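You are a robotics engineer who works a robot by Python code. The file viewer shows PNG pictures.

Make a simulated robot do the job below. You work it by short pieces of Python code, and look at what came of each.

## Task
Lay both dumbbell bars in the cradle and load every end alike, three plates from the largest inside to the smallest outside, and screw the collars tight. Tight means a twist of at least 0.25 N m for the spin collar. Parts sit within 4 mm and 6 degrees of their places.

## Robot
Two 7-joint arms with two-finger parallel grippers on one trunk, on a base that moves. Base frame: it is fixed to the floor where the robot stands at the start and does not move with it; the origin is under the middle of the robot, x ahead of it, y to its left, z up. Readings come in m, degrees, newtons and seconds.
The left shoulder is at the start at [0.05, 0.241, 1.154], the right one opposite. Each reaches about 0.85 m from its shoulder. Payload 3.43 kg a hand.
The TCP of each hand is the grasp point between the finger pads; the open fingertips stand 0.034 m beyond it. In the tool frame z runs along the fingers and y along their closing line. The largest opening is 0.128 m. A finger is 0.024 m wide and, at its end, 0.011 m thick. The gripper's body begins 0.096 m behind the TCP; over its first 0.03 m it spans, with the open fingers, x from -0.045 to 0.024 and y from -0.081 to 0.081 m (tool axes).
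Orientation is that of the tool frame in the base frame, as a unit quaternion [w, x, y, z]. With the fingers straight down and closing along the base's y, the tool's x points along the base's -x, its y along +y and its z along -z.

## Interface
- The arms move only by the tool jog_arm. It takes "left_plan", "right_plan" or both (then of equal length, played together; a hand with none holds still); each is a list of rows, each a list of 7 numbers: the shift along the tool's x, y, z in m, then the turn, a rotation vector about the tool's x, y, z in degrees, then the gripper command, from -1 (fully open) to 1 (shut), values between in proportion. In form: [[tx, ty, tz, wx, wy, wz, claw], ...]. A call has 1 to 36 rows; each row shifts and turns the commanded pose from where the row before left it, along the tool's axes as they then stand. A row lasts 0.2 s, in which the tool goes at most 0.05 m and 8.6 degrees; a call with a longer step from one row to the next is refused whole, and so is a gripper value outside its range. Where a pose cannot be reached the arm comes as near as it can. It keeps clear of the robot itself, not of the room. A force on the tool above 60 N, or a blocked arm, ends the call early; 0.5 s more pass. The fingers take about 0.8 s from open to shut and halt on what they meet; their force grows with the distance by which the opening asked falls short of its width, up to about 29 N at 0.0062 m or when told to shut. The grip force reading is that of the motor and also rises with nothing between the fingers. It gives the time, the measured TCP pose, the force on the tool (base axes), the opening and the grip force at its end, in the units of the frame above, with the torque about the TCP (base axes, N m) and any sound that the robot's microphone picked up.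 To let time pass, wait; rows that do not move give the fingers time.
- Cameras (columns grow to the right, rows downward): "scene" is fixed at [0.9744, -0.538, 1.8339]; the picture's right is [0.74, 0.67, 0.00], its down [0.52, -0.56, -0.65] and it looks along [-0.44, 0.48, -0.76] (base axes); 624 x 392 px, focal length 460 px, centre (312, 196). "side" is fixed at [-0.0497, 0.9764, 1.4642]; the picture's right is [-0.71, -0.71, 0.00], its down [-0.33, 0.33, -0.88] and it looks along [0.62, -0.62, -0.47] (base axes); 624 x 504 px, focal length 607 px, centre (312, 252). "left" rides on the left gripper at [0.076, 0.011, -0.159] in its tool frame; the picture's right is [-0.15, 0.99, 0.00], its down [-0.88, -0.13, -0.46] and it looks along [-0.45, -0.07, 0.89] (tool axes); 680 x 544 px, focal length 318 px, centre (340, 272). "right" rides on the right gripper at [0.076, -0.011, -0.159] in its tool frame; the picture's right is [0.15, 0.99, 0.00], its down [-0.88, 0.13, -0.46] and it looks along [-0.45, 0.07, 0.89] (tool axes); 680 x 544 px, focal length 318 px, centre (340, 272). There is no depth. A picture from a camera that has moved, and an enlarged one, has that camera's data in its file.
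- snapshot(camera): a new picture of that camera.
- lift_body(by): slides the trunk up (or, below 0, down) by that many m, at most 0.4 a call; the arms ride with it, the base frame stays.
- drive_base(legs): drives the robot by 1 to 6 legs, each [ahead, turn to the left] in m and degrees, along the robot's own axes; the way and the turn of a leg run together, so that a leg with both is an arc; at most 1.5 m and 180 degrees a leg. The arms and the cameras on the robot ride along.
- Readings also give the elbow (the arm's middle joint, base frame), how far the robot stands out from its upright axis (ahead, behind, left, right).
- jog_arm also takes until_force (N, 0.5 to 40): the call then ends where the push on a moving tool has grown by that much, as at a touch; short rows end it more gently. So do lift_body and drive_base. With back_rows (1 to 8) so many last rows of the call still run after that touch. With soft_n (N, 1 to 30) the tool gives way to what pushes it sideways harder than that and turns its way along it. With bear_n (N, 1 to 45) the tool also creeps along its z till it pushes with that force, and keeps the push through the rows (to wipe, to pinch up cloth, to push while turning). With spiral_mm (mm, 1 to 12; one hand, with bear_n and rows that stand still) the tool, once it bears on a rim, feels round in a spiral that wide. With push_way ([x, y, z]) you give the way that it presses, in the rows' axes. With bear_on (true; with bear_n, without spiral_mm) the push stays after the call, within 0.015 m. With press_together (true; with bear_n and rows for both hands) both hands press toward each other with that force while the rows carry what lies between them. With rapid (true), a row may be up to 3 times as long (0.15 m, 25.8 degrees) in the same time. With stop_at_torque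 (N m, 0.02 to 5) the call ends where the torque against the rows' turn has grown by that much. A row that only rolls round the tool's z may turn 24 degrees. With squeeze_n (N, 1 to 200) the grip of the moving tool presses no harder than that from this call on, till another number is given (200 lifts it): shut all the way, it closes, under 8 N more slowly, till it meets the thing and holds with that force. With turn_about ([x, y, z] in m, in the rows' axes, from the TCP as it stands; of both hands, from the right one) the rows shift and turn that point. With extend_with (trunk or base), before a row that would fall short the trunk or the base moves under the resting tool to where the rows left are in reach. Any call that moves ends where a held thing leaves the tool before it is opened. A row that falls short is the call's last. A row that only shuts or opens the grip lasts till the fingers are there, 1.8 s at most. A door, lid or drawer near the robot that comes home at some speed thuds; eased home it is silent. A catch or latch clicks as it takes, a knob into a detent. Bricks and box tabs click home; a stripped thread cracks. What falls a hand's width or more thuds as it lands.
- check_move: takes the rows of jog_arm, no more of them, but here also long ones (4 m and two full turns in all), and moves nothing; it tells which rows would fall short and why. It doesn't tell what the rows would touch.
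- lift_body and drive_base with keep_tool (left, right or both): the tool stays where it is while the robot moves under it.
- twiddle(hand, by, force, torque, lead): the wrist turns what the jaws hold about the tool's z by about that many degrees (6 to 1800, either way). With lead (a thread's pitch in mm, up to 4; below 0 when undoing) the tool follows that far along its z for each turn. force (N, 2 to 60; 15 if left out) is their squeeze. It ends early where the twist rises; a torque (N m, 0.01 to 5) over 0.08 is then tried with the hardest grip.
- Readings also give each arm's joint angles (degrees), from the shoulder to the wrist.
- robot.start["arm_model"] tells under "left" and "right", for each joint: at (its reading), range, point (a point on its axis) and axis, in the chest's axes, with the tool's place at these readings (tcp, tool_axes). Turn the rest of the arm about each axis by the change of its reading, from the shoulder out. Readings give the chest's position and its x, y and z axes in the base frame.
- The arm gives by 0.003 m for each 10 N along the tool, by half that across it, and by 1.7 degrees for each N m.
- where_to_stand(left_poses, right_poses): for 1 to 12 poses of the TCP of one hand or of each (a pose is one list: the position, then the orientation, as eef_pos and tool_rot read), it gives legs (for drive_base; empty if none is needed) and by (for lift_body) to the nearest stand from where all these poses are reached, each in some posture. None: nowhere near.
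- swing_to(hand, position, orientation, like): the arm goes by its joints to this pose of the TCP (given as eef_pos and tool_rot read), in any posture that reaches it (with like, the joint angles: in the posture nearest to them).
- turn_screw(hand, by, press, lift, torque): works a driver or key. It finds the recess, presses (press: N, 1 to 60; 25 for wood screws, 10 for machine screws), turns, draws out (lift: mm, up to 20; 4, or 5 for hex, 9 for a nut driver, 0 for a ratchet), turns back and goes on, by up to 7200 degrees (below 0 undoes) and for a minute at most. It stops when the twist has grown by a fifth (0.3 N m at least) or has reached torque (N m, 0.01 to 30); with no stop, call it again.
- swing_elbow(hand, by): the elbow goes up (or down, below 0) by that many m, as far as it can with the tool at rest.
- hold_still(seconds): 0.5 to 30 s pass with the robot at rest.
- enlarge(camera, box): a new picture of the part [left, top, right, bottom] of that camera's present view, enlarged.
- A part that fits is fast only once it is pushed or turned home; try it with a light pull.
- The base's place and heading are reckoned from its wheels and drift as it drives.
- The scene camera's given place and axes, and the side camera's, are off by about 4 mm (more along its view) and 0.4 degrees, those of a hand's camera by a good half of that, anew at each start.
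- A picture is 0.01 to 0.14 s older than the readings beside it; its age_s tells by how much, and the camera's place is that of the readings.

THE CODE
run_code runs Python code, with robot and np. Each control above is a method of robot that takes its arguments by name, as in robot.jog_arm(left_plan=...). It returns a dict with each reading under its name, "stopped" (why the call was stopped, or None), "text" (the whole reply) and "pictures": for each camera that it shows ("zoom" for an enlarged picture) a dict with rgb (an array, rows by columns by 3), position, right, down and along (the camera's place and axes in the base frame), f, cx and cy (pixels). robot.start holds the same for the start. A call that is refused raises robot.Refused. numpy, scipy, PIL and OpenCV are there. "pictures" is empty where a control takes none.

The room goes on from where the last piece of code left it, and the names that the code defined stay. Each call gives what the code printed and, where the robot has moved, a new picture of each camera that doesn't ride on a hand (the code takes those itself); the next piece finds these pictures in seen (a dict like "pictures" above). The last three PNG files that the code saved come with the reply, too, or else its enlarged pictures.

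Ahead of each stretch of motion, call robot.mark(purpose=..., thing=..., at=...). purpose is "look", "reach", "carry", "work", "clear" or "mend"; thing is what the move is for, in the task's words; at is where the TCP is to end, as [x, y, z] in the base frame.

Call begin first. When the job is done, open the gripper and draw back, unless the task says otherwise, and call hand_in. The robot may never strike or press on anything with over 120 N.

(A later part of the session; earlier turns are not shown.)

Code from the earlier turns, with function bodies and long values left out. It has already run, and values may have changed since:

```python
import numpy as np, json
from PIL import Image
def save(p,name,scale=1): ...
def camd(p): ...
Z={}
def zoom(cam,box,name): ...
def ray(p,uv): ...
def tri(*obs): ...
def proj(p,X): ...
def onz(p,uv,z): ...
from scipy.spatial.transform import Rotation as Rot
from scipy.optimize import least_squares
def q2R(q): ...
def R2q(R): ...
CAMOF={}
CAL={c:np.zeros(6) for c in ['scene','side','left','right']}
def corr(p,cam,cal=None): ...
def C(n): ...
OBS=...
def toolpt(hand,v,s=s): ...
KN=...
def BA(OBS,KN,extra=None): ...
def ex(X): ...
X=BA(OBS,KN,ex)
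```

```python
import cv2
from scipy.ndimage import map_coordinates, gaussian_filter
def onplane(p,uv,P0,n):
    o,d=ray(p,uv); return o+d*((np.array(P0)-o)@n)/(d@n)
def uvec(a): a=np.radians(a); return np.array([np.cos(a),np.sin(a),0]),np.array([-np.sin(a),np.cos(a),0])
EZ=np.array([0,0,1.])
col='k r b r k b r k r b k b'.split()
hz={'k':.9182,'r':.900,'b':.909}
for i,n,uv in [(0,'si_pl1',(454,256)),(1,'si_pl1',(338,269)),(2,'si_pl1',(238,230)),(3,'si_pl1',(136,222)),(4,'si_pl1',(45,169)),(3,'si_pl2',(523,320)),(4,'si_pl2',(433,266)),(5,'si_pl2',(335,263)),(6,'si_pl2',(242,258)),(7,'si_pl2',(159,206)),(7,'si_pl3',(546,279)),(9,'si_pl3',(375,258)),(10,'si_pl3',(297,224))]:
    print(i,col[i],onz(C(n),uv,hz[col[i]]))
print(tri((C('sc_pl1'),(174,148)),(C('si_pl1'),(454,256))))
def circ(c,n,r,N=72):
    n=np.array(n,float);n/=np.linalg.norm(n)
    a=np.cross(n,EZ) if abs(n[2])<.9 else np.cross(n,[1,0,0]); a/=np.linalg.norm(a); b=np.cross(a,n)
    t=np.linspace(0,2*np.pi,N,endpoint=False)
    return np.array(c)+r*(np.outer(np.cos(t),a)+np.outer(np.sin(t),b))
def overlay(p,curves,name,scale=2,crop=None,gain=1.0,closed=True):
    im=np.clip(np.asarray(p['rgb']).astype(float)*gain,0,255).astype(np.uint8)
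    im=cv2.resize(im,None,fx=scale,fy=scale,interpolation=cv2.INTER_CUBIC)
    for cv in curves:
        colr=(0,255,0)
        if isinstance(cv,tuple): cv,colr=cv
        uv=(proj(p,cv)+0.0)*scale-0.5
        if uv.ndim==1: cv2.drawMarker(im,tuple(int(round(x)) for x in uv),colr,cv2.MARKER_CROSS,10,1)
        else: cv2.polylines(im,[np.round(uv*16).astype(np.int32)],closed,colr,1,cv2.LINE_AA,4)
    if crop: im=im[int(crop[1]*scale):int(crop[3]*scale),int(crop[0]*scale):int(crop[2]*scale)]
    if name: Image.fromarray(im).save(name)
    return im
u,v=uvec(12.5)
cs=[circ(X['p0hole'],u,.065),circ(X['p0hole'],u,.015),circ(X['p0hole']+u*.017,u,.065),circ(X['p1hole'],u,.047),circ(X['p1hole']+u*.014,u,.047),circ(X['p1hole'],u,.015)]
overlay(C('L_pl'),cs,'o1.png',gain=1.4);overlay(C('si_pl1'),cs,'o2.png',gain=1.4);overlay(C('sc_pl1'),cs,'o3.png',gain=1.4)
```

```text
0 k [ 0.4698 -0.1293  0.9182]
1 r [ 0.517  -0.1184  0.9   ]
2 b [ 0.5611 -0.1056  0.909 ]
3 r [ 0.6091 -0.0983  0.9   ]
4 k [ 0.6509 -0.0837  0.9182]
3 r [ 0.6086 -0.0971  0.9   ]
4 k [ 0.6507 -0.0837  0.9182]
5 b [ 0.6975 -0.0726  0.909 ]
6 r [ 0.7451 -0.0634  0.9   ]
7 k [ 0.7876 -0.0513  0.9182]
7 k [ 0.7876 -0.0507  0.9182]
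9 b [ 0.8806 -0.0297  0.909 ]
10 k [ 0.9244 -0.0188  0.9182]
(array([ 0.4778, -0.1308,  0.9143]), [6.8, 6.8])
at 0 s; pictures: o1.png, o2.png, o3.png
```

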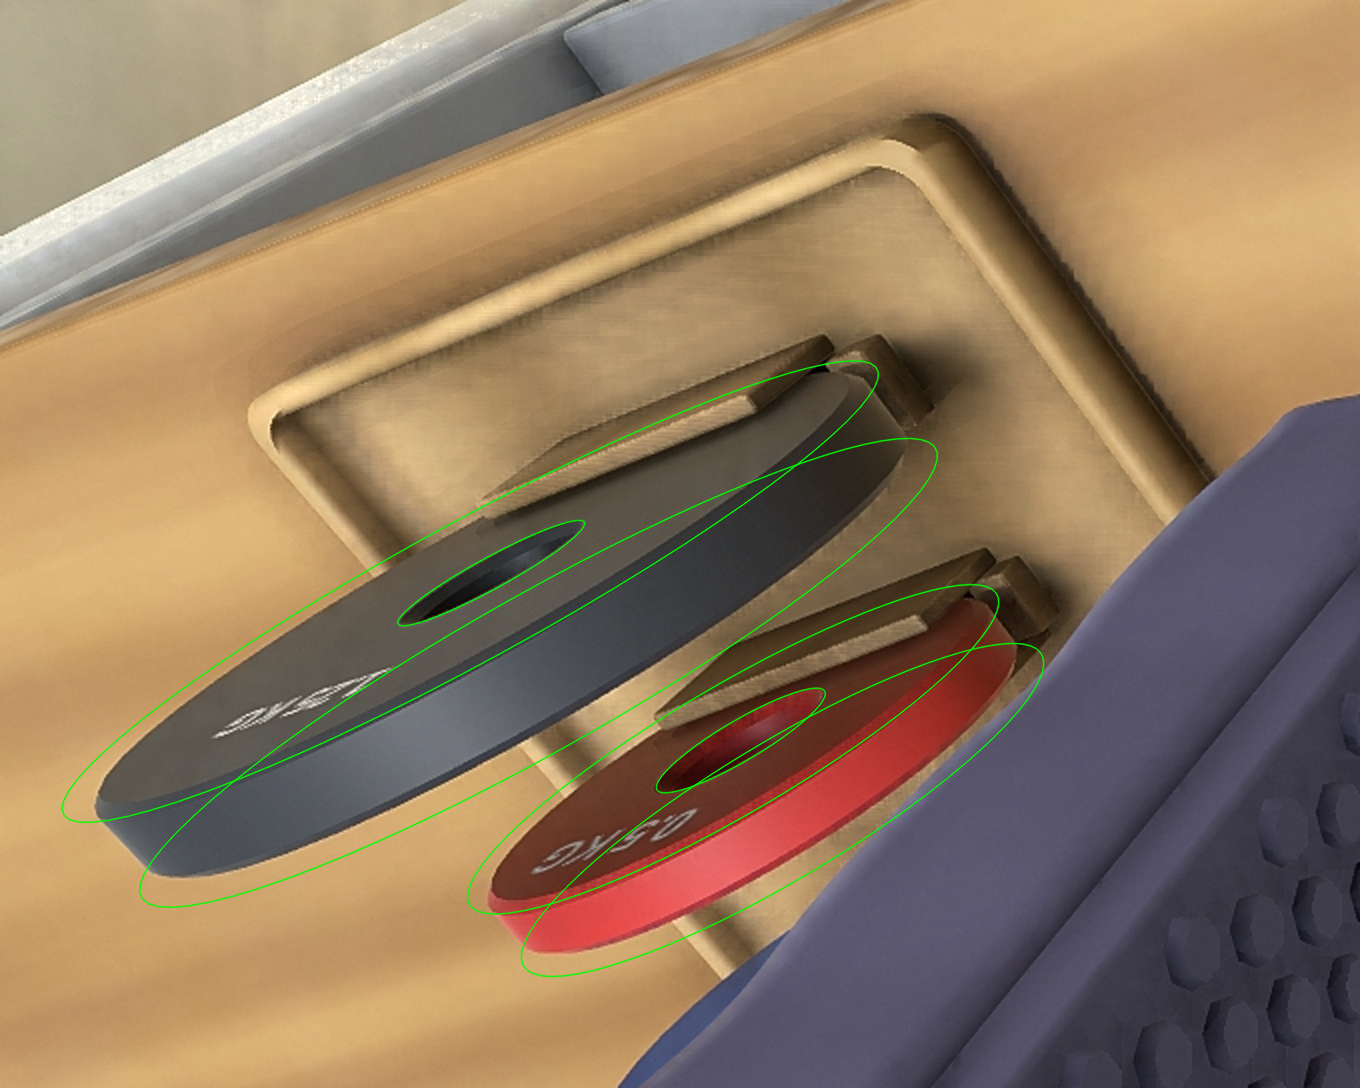

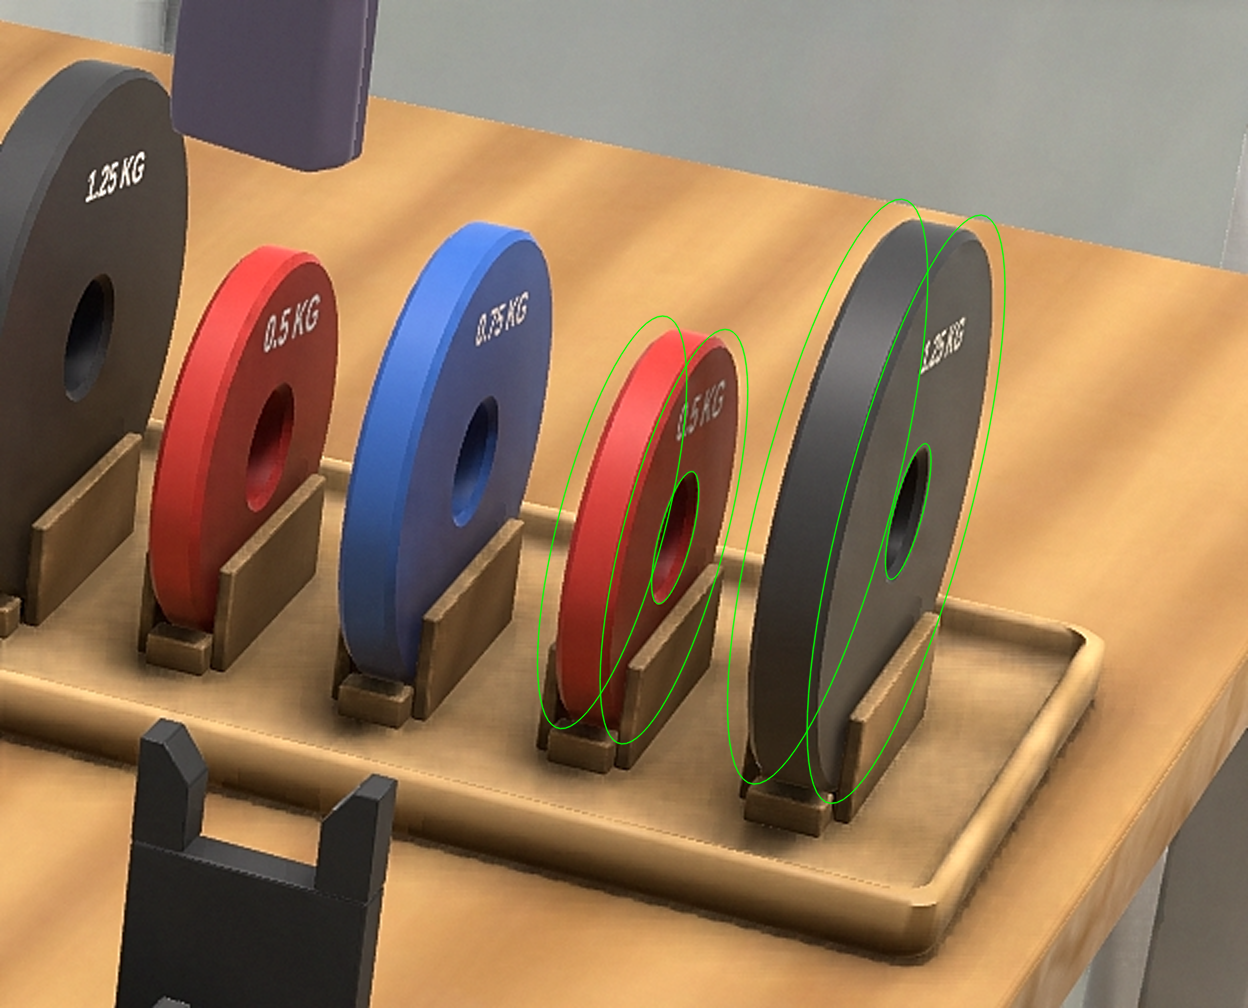

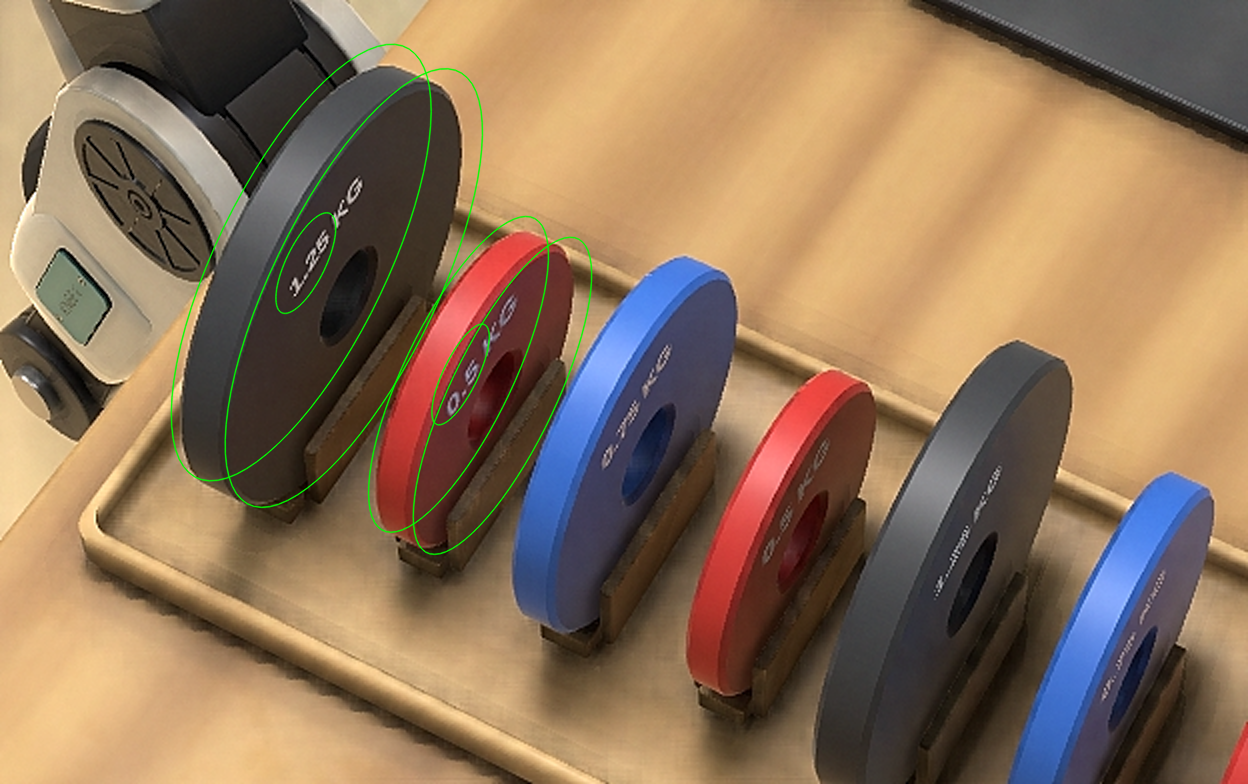

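```python
from scipy.spatial import ConvexHull
from matplotlib.path import Path
```

```text
Traceback (most recent call last):
  File "code12", line 3, in <module>
    from matplotlib.path import Path
ModuleNotFoundError: No module named 'matplotlib'
at 0 s; pictures: none, as the robot has not moved
```

```python
def sil(p,c,n,R,t,ch=.0015,N=120):
    P=np.vstack([circ(c+n*(t/2-ch),n,R,N),circ(c-n*(t/2-ch),n,R,N),circ(c+n*t/2,n,R-ch,N),circ(c-n*t/2,n,R-ch,N)])
    uv=proj(p,P); h=ConvexHull(uv).vertices
    return uv[h]
def resample(poly,step):
    P=np.vstack([poly,poly[:1]]); d=np.r_[0,np.cumsum(np.linalg.norm(np.diff(P,axis=0),axis=1))]
    s=np.arange(0,d[-1],step); f=lambda s:np.stack([np.interp(s%d[-1],d,P[:,0]),np.interp(s%d[-1],d,P[:,1])],1)
    T=f(s+1.5)-f(s-1.5); T/=np.linalg.norm(T,axis=1)[:,None]
    return f(s),np.stack([T[:,1],-T[:,0]],1)
def smooth(p):
    if '_sm' not in p: p['_sm']=gaussian_filter(np.sqrt(np.asarray(p['rgb']).astype(float))*16,(0.8,0.8,0))
    return p['_sm']
def findedges(p,pts,nrm,rng,thr=3.0):
    im=smooth(p);H,W=im.shape[:2]
    s=np.arange(-rng,rng+.01,.5)
    Q=pts[:,None,:]+nrm[:,None,:]*s[None,:,None]-0.5
    ok=(Q[...,0].min(1)>1)&(Q[...,0].max(1)<W-2)&(Q[...,1].min(1)>1)&(Q[...,1].max(1)<H-2)
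    V=np.stack([map_coordinates(im[...,k],[Q[...,1],Q[...,0]],order=1,mode='nearest') for k in range(3)],-1)
    G=np.linalg.norm(np.gradient(V,0.5,axis=1),axis=-1)
    j=np.argmax(G*np.exp(-.5*(s/(rng*1.0))**2),1); g=G[np.arange(len(j)),j]
    ok&=(g>thr)&(j>0)&(j<len(s)-1)
    jj=np.clip(j,1,len(s)-2); i=np.arange(len(j)); a,b,c=G[i,jj-1],G[i,jj],G[i,jj+1]
    off=s[jj]+0.5*np.clip(0.5*(a-c)/(a-2*b+c-1e-9),-1,1)
    return pts+nrm*off[:,None],ok
def sdist(poly,pts):
    A=poly;B=np.roll(poly,-1,0);D=B-A;L2=(D**2).sum(1)+1e-12
    t=np.clip(((pts[:,None,:]-A)*D).sum(-1)/L2,0,1); Cl=A+t[...,None]*D
    d=np.linalg.norm(pts[:,None,:]-Cl,axis=-1); j=d.argmin(1); i=np.arange(len(pts))
    r=pts-Cl[i,j]; sg=np.sign(r[:,0]*D[j,1]-r[:,1]*D[j,0])
    return d[i,j]*sg
def inside(poly,pts,margin=2):
    c=poly.astype(np.float32).reshape(-1,1,2)
    return np.array([cv2.pointPolygonTest(c,(float(x),float(y)),True)>-margin for x,y in pts])
for n in Z: smooth(Z[n])
DIM={'k':[.060,.016],'b':[.051,.015],'r':[.042,.013]}
uR,vR=uvec(13.6)
z0=.858
PC=[np.array([.4776,-.1277,0])+uR*.0468*i+EZ*(z0+DIM[col[i]][0]) for i in range(12)]
views=['si_pl1','si_pl2','si_pl3','sc_pl1','sc_pl2','sc_pl3','L_pl','R_pl']
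def unpack(x):
    D={'k':x[0:2],'b':x[2:4],'r':x[4:6]}; z0=x[6]
    P=[np.array([x[7+4*i],x[8+4*i],z0+D[col[i]][0]]) for i in range(12)]
    Ns=[]
    for i in range(12):
        n=uvec(13.6+x[9+4*i]*1000)[0]+EZ*x[10+4*i]*17.45; Ns.append(n/np.linalg.norm(n))
    return D,P,Ns
x=np.r_[DIM['k'],DIM['b'],DIM['r'],z0,np.array([[P[0],P[1],0,0] for P in PC]).ravel()]
CV={n:C(n) for n in views}
for rng in (8,5,3):
    D,P,Ns=unpack(x); data=[]
    for n in views:
        p=CV[n]; idx=range(12) if n[0]=='s' else ([0,1] if n=='L_pl' else [0])
        S={i:sil(p,P[i],Ns[i],*D[col[i]]) for i in range(12)}
        dep={i:abs((P[i]-p['position'])@uR) for i in range(12)}
        for i in idx:
            pts,nr=resample(S[i],7); e,ok=findedges(p,pts,nr,rng)
            for j in range(12):
                if j!=i and dep[j]<dep[i] and abs(j-i)<4: ok&=~inside(S[j],pts,4)
            ok&=np.array([onplane(p,q,P[i],Ns[i])[2]>.885 if abs(ray(p,q)[1]@Ns[i])>.2 else True for q in pts])
            if ok.sum()>4: data.append((n,i,e[ok]))
    def res(x):
        D,P,Ns=unpack(x)
        r=[sdist(sil(CV[n],P[i],Ns[i],*D[col[i]],N=60),e) for n,i,e in data]
        return np.concatenate(r+[x[9::4]/.0005,x[10::4]/.0005])
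    from scipy.sparse import lil_matrix
    m=sum(len(e) for _,_,e in data)+24; sp=lil_matrix((m,len(x))); k=0
    for n,i,e in data: sp[k:k+len(e),:7]=1; sp[k:k+len(e),7+4*i:11+4*i]=1; k+=len(e)
    for i in range(12): sp[k+i,9+4*i]=1; sp[k+12+i,10+4*i]=1
    o=least_squares(res,x,x_scale=.001,loss='cauchy',f_scale=1.0,jac_sparsity=sp,max_nfev=12,diff_step=None); x=o.x
    print(rng,np.median(abs(o.fun)),x[:7])
D,PC,PN=unpack(x)
for i in range(12): print(i,col[i],PC[i],np.round(x[9+4*i:11+4*i]*1000,2),round(PC[i]@uR,4),round(PC[i]@vR,4))
def ov2(p,polys,name,scale=2,gain=1.3):
    im=np.clip(np.asarray(p['rgb']).astype(float)*gain,0,255).astype(np.uint8)
    im=cv2.resize(im,None,fx=scale,fy=scale,interpolation=cv2.INTER_CUBIC)
    for uv in polys: cv2.polylines(im,[np.round((uv*scale-.5)*16).astype(np.int32)],True,(0,255,0),1,cv2.LINE_AA,4)
    if name: Image.fromarray(im).save(name)
    return im
for k,n in enumerate(['si_pl2','sc_pl3']): ov2(CV[n],[sil(CV[n],PC[i],PN[i],*D[col[i]]) for i in range(12)],f'o{k}.png',scale=1.5)
```

```text
8 0.8710205116324029 [0.0609 0.0151 0.0507 0.014  0.0426 0.0131 0.8575]
5 0.6166240285708368 [0.0613 0.0148 0.051  0.0138 0.0431 0.0127 0.8568]
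3 0.4721278373051484 [0.0616 0.0146 0.0512 0.0137 0.0435 0.0124 0.8562]
0 k [ 0.4774 -0.1283  0.9178] [-0.28 -0.14] 0.4339 -0.2369
1 r [ 0.5232 -0.1175  0.8998] [-0.18 -0.15] 0.4809 -0.2372
2 b [ 0.5687 -0.1062  0.9074] [0.05 0.02] 0.5278 -0.237
3 r [ 0.6146 -0.0958  0.8998] [-0.38 -0.28] 0.5748 -0.2376
4 k [ 0.6604 -0.0849  0.9178] [-0.36  0.22] 0.6219 -0.2378
5 b [ 0.7061 -0.0737  0.9074] [0.1  0.03] 0.6689 -0.2376
6 r [ 0.7512 -0.0621  0.8998] [ 0.26 -0.61] 0.7155 -0.237
7 k [ 0.7969 -0.0515  0.9178] [-0.23 -0.38] 0.7624 -0.2374
8 r [ 0.8431 -0.0403  0.8998] [ 0.21 -0.02] 0.81 -0.2374
9 b [ 0.8884 -0.0294  0.9074] [-0.53  0.56] 0.8566 -0.2375
10 k [ 0.934  -0.0179  0.9178] [-0.38  0.64] 0.9036 -0.237
11 b [ 0.9794 -0.0068  0.9074] [ 0.41 -0.46] 0.9504 -0.2369
at 0 s; pictures: o0.png, o1.png
```

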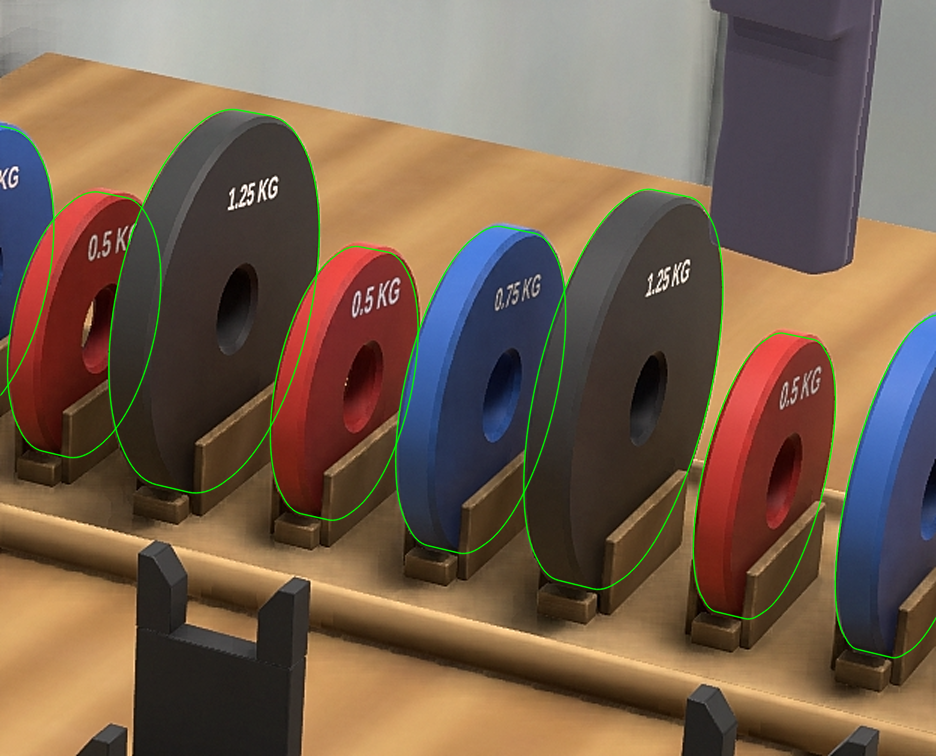

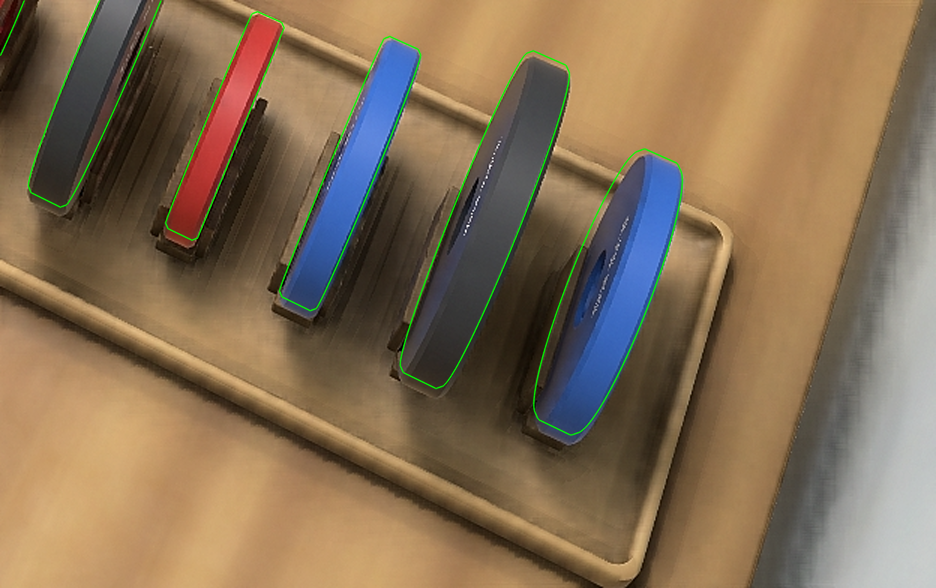

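```python
def zq(cam,box,name):
    r=robot.enlarge(camera=cam,box=list(box)); p=r['pictures']['zoom']; Z[name]=p; CAMOF[name]=cam; smooth(p); return p
def tile(names,out,w=3,crop=None):
    ims=[np.asarray(Z[n]['rgb'])[:392,:624] if not crop else np.asarray(Z[n]['rgb'])[crop[1]:crop[3],crop[0]:crop[2]] for n in names]
    while len(ims)%w: ims.append(np.zeros_like(ims[0]))
    Image.fromarray(np.vstack([np.hstack(ims[i:i+w]) for i in range(0,len(ims),w)]).astype(np.uint8)).save(out)
zq('scene',(150,327,254,392),'sc_c1'); zq('side',(520,170,624,254),'si_c1'); zq('right',(260,185,373,275),'R_c1')
zq('scene',(355,45,459,110),'sc_c2'); zq('left',(567,0,680,90),'L_c2'); zq('scene',(520,95,624,160),'sc_c3')
tile(['sc_c1','si_c1','R_c1','sc_c2'],'o1.png',w=2)
save(Z['L_c2'],'o2.png')
```

```text
at 0 s; pictures: o1.png, o2.png
```

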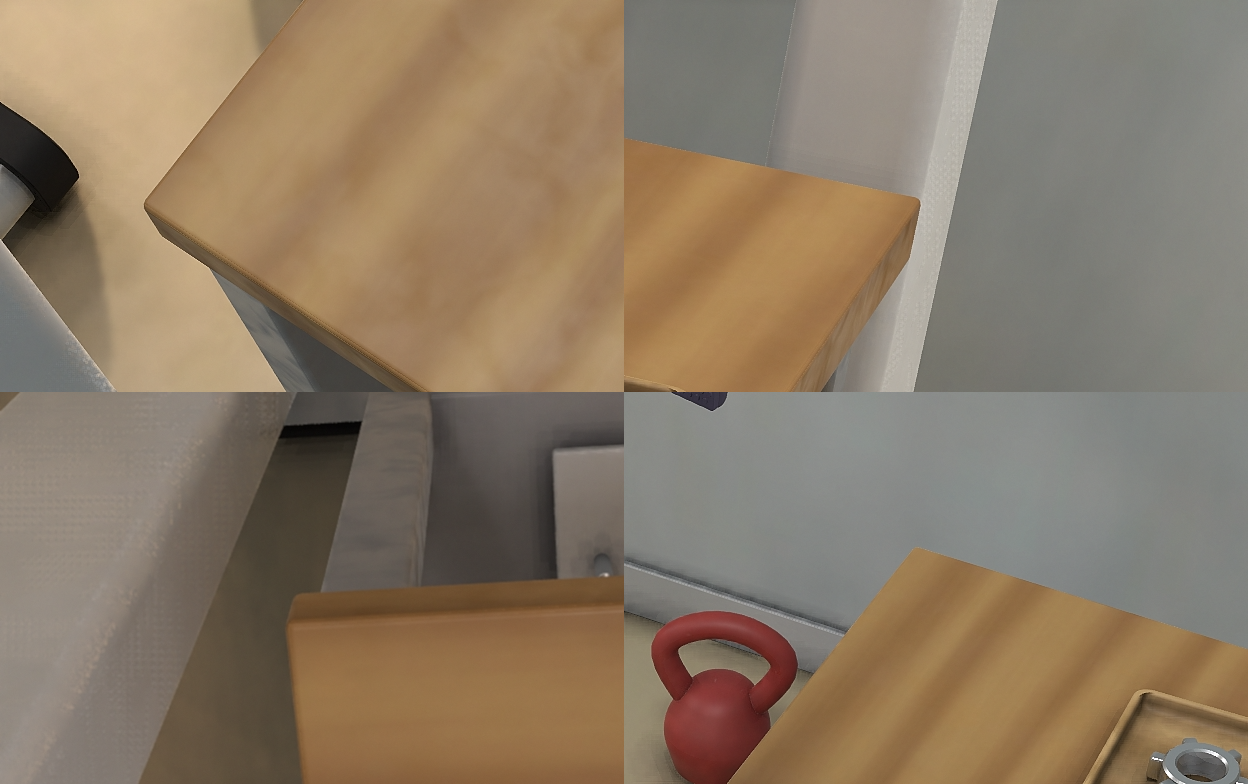

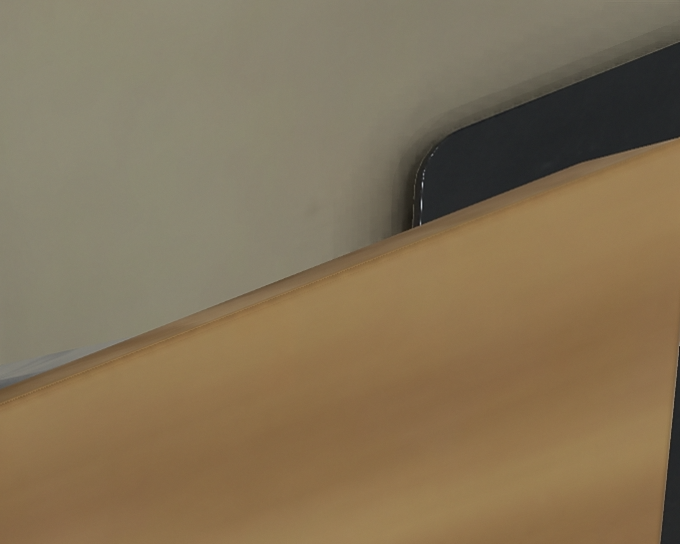

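```python
OBS['tc1']=[('sc_c1',(144,205)),('si_c1',(297,201)),('R_c1',(288,233))]
OBS['tc2']=[('sc_c2',(293,155)),('L_c2',(695,132))]
names=list(OBS); cams=list(CAL)
def plates_from(y):
    D={'k':y[0:2],'b':y[2:4],'r':y[4:6]}; hz={'k':y[6],'b':y[7],'r':y[8]}
    u,v=uvec(y[9]*1000); 
    P=[np.array([y[10],y[11],0])+u*(y[12]*i+y[13+i])+EZ*hz[col[i]] for i in range(12)]
    return D,P,u
y=np.r_[.0615,.0147,.0512,.0137,.0435,.0124,.9178,.9078,.9,.0135,.4774,-.1283,.047,np.zeros(12)]
X0=np.array([tri(*[(C(n),uv) for n,uv in OBS[k]])[0] for k in names])
xx=np.r_[np.concatenate([CAL[c] for c in cams]),y,X0.ravel()]
for rng in (7,4,3):
    D,P,un=plates_from(xx[24:49]); data=[]
    for i,c in enumerate(cams): CAL[c]=xx[6*i:6*i+6].copy()
    for n in views:
        p=C(n); idx=range(12) if n[0]=='s' else ([0,1] if n=='L_pl' else [0])
        S={i:sil(p,P[i],un,*D[col[i]]) for i in range(12)}
        dep={i:abs((P[i]-p['position'])@un) for i in range(12)}
        for i in idx:
            pts,nr=resample(S[i],11); e,ok=findedges(p,pts,nr,rng)
            for j in range(12):
                if j!=i and dep[j]<dep[i] and abs(j-i)<4: ok&=~inside(S[j],pts,4)
            ok&=np.array([onplane(p,q,P[i],un)[2]>.885 if abs(ray(p,q)[1]@un)>.2 else True for q in pts])
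            if ok.sum()>4: data.append((n,i,e[ok]))
    def res(x):
        cal={c:x[6*i:6*i+6] for i,c in enumerate(cams)}
        cc={n:corr(camd(Z[n]),CAMOF[n],cal) for n in Z}
        D,P,un=plates_from(x[24:49]); Xp=dict(zip(names,x[49:].reshape(-1,3))); r=[]
        for k in names:
            for n,uv in OBS[k]: r+=list((proj(cc[n],Xp[k])-uv)/1.2)
        for n,uv,Pk in KN:
            d=np.linalg.norm(Pk-Z[n]['position']); r+=list((proj(cc[n],Pk)-uv)/np.hypot(1.5,Z[n]['f']*0.001/d))
        for c in cams:
            k=1 if c in('scene','side') else .55
            r+=list(cal[c][:3]/(np.array([.004,.004,.006])*k))+list(cal[c][3:]/(np.radians(.4)*k))
        r+=ex(Xp)+list(x[37:49]/.0004)+[(Xp['tc1'][2]-Xp['tc2'][2])/.0005]
        return np.concatenate([r]+[sdist(sil(cc[n],P[i],un,*D[col[i]],N=48),e)/1.5 for n,i,e in data])
    o=least_squares(res,xx,x_scale=.001,loss='soft_l1',max_nfev=6); xx=o.x
    print(rng,np.median(abs(o.fun)),xx[24:37])
for i,c in enumerate(cams): CAL[c]=xx[6*i:6*i+6].copy(); print(c,CAL[c][:3]*1000,np.degrees(CAL[c][3:]))
X=dict(zip(names,xx[49:].reshape(-1,3)))
for k in names: print(k,X[k],[np.round(proj(C(n),X[k])-uv,1).tolist() for n,uv in OBS[k]])
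for n,uv,Pk in KN: print(n,np.round(proj(C(n),Pk)-uv,1))
D,PC,uR=plates_from(xx[24:49]); vR=np.cross(EZ,uR)
for i in range(12): print(i,col[i],PC[i])
for k,n in enumerate(['si_pl3','sc_pl3']): ov2(C(n),[sil(C(n),PC[i],uR,*D[col[i]]) for i in range(12)],f'o{k}.png',scale=1.5)
```

```text
7 0.2246125088544304 [ 0.0623  0.0146  0.0522  0.0129  0.0445  0.012   0.9166  0.907   0.8993  0.0135  0.4777 -0.1289  0.0469]
4 0.20473271478328575 [ 0.0621  0.0146  0.0521  0.0129  0.0446  0.0118  0.9172  0.9076  0.9     0.0135  0.4772 -0.128   0.0468]
3 0.17651677007216188 [ 0.062   0.0147  0.052   0.013   0.0446  0.0119  0.9173  0.9077  0.9001  0.0135  0.477  -0.1281  0.0468]
scene [-1.4885  0.255  -1.437 ] [ 0.3433 -0.759   0.3409]
side [ 0.0226 -0.0327  3.1495] [ 0.0302 -0.0815  0.338 ]
left [-1.7248 -0.1549  4.451 ] [-0.0176 -0.0573 -0.0058]
right [-4.126   0.9028  0.4157] [-0.076   0.4662 -0.003 ]
A [0.4056 0.2078 0.8584] [[0.0, -0.1], [-0.1, 0.0], [-0.1, -0.1]]
B [0.4319 0.0828 0.8582] [[-0.6, 0.5], [-0.2, 1.3], [-2.8, 0.2], [2.4, 3.3]]
Cc [0.683  0.1382 0.8586] [[1.0, -1.5], [-1.4, -0.9]]
D [0.657  0.2605 0.8585] [[0.1, 1.4], [0.2, -0.9], [0.9, -1.1]]
h_np_n [0.4341 0.2004 0.9467] [[-0.5, 0.0], [-0.2, 0.5], [-0.1, 0.2]]
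h_np_f [0.4769 0.2094 0.9466] [[-0.2, 2.1], [0.3, -0.7], [0.9, -0.4]]
h_nm_n [0.4546 0.1028 0.9465] [[-0.6, 0.0], [0.4, 0.7], [0.1, 1.5]]
h_nm_f [0.4971 0.1117 0.9466] [[-1.0, 1.8], [0.5, -0.5], [1.1, -0.4], [0.2, 0.8]]
h_fp_n [0.5894 0.2327 0.9468] [[-1.6, 0.9], [-0.4, 0.2], [0.4, 0.1]]
h_fp_f [0.632  0.2423 0.9467] [[-0.0, 1.3], [-0.3, -0.2], [0.4, -0.7]]
h_fm_n [0.6107 0.1353 0.9462] [[-0.3, -0.5], [-1.0, 0.4], [-1.5, 2.0], [0.6, -0.6]]
h_fm_f [0.6528 0.1449 0.9464] [[0.9, 1.5], [0.8, -0.6], [1.0, -0.1]]
col1 [0.4862 0.6429 0.8753] [[0.6, 0.3], [0.7, 0.9], [0.1, 0.3]]
col2 [0.5694 0.6844 0.8752] [[1.8, 0.1], [0.1, -0.2], [-0.1, -0.6]]
col3 [0.6456 0.6564 0.8752] [[0.7, -0.2], [0.5, 0.2]]
col4 [0.7165 0.6836 0.875 ] [[-0.0, -0.6], [-0.0, -0.5]]
b2n [0.4864 0.5528 0.8822] [[0.2, 0.1], [0.1, 0.1]]
p0hole [ 0.4696 -0.1297  0.9179] [[-0.1, 0.9], [0.2, 0.5], [-0.5, -0.0]]
p1hole [ 0.5165 -0.1178  0.9006] [[-0.6, -0.2], [-0.2, -0.4]]
tc1 [ 0.4881 -0.4753  0.8486] [[-0.8, -0.3], [-1.0, 0.4], [-0.0, 0.0]]
tc2 [0.232  0.7417 0.8485] [[-1.0, -0.1], [0.2, 0.2]]
si_hand [-0.7 -0.9]
si_hand [-2.1 -0.1]
sc_lh [-1.3 -0.7]
sc_lh [-1.2 -0.1]
L_f [ 1.7 -2.8]
L_f [ 2.4 -1.4]
L_f [-2.8 -0.9]
L_f [-2.   5.3]
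sc_rh [-5.   3.8]
R_pl [2.6 4. ]
0 k [ 0.477  -0.1281  0.9173]
1 r [ 0.5226 -0.1172  0.9001]
2 b [ 0.568  -0.1063  0.9077]
3 r [ 0.6136 -0.0954  0.9001]
4 k [ 0.6591 -0.0845  0.9173]
5 b [ 0.7047 -0.0736  0.9077]
6 r [ 0.7501 -0.0627  0.9001]
7 k [ 0.7957 -0.0518  0.9173]
8 r [ 0.8412 -0.0409  0.9001]
9 b [ 0.8867 -0.03    0.9077]
10 k [ 0.9324 -0.019   0.9173]
11 b [ 0.9779 -0.0081  0.9077]
at 0 s; pictures: o0.png, o1.png
```

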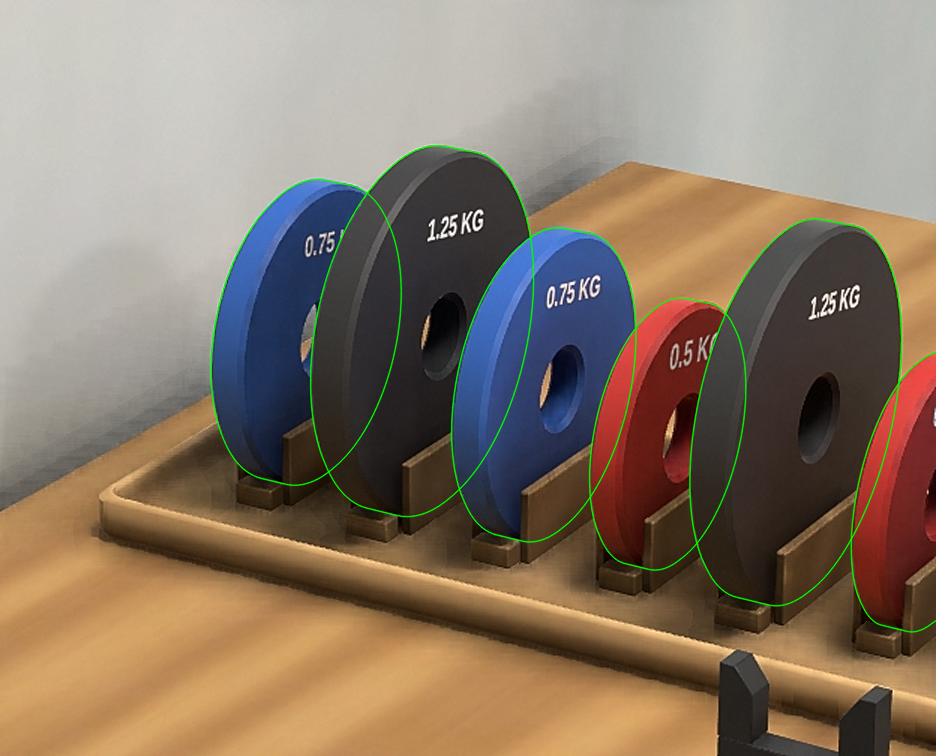

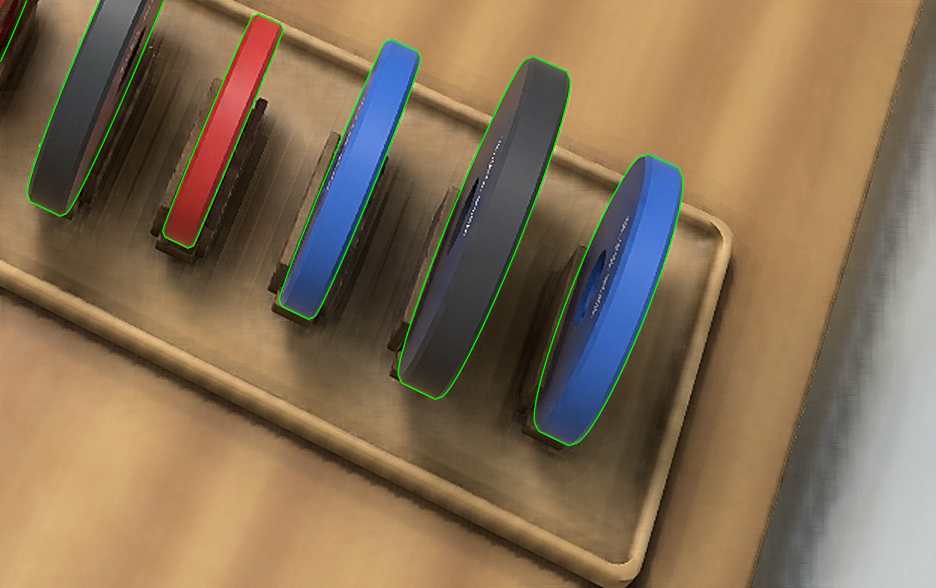

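```python
zq('side',(195,320,299,404),'si_b1'); zq('side',(100,290,204,374),'si_b2'); zq('scene',(420,100,540,175),'sc_b1')
for i,n in enumerate(['si_b1','si_b2','sc_b1']): save(Z[n],f'o{i}.png',2)
```

```text
at 0 s; pictures: o0.png, o1.png, o2.png
```

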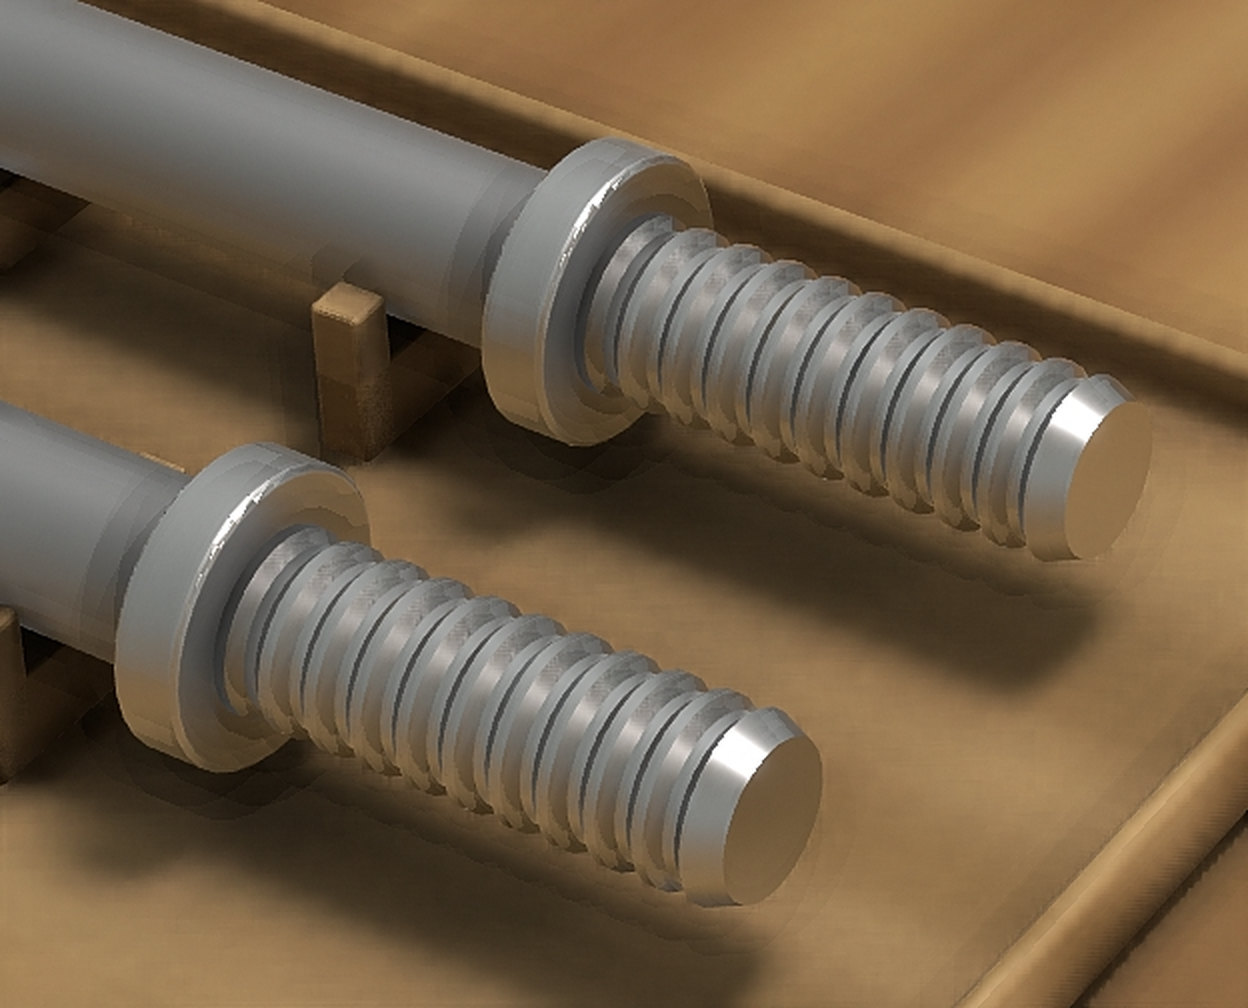

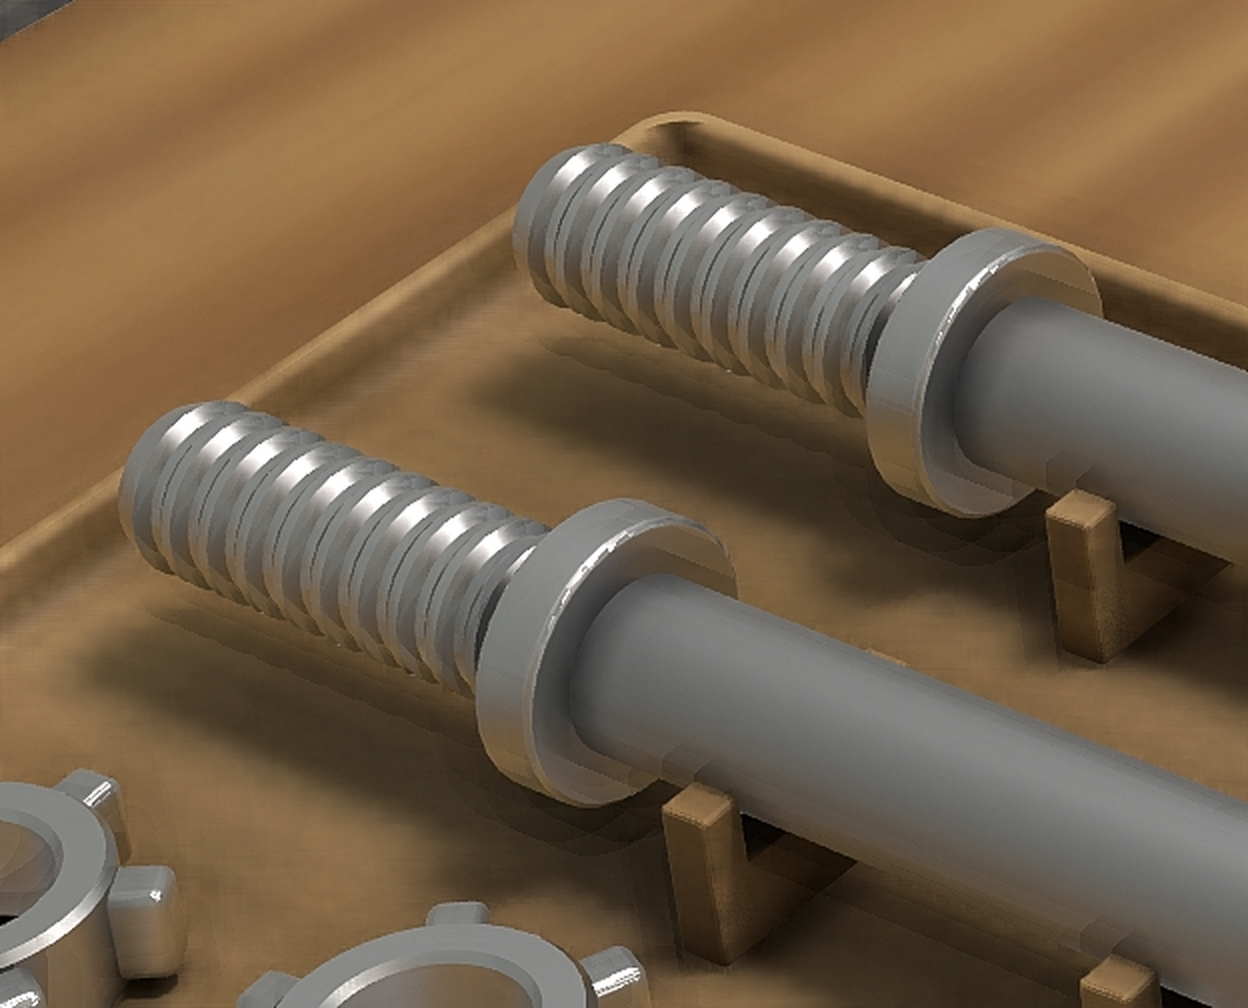

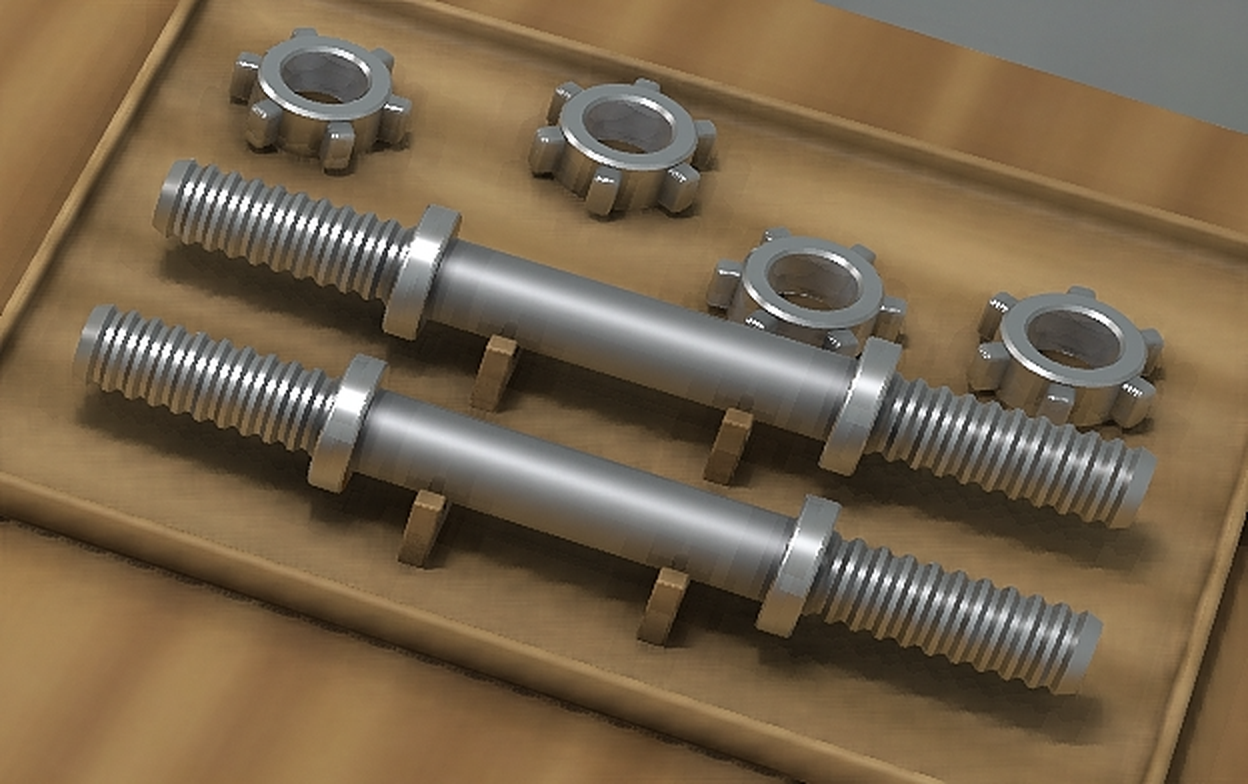

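```python
h=lambda a,b:(a/2,b/2)
F={}
for k,ob in {'b1nf':[('si_b1',h(597,292)),('sc_b1',h(349,423))],'b2nf':[('si_b1',h(242,607)),('sc_b1',h(423,272))],
 'b1ff':[('si_b2',h(984,373)),('sc_b1',h(798,566))],'b2ff':[('si_b2',h(607,652)),('sc_b1',h(860,405))]}.items():
    F[k],e=tri(*[(C(n),uv) for n,uv in ob]); print(k,F[k],e)
BAR=[]
for b,uv in (('b1',h(1108,480)),('b2',h(773,818))):
    c=(F[b+'nf']+F[b+'ff'])/2; d=F[b+'ff']-F[b+'nf']; L=np.linalg.norm(d); d/=L
    o,r=ray(C('si_b1'),uv); t=np.linalg.lstsq(np.stack([d,-r],1),o-c,rcond=None)[0]
    print(b,c,L,np.degrees(np.arctan2(d[1],d[0])),d[2],'end',t[0]); BAR.append((c,d))
def barcurves(c,d,Lf=.1345,tf=.009,Rf=.021,Rg=.014,Rt=.0125,H=.1435):
    out=[]
    for s in(-1,1):
        out+=[circ(c+s*d*(Lf/2-tf/2),d,Rf),circ(c+s*d*(Lf/2+tf/2),d,Rf),circ(c+s*d*(Lf/2-tf/2),d,Rg),circ(c+s*d*(H-.004),d,Rt),circ(c+s*d*H,d,.0105)]
    return out
cs=barcurves(*BAR[0])+barcurves(*BAR[1])
for k in range(1,5): cs+=[circ(X[f'col{k}'],EZ,r) for r in (.0135,.02,.028)]
for i,n in enumerate(['si_b1','sc_b1','L_col']): overlay(C(n),cs,f'o{i}.png')
```

```text
b1nf [0.5805 0.4996 0.8823] [0.0, 0.0]
b2nf [0.5618 0.5719 0.8823] [0.0, 0.0]
b1ff [0.7059 0.5321 0.8823] [0.0, 0.0]
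b2ff [0.6869 0.6044 0.8826] [0.0, 0.0]
b1 [0.6432 0.5158 0.8823] 0.12946906596480504 14.55393878266661 0.00020129939309983957 end -0.1445273934042324
b2 [0.6243 0.5882 0.8825] 0.12919690436040113 14.59454048549935 0.0022806224904859504 end -0.14434767783315497
at 0 s; pictures: o0.png, o1.png, o2.png
```

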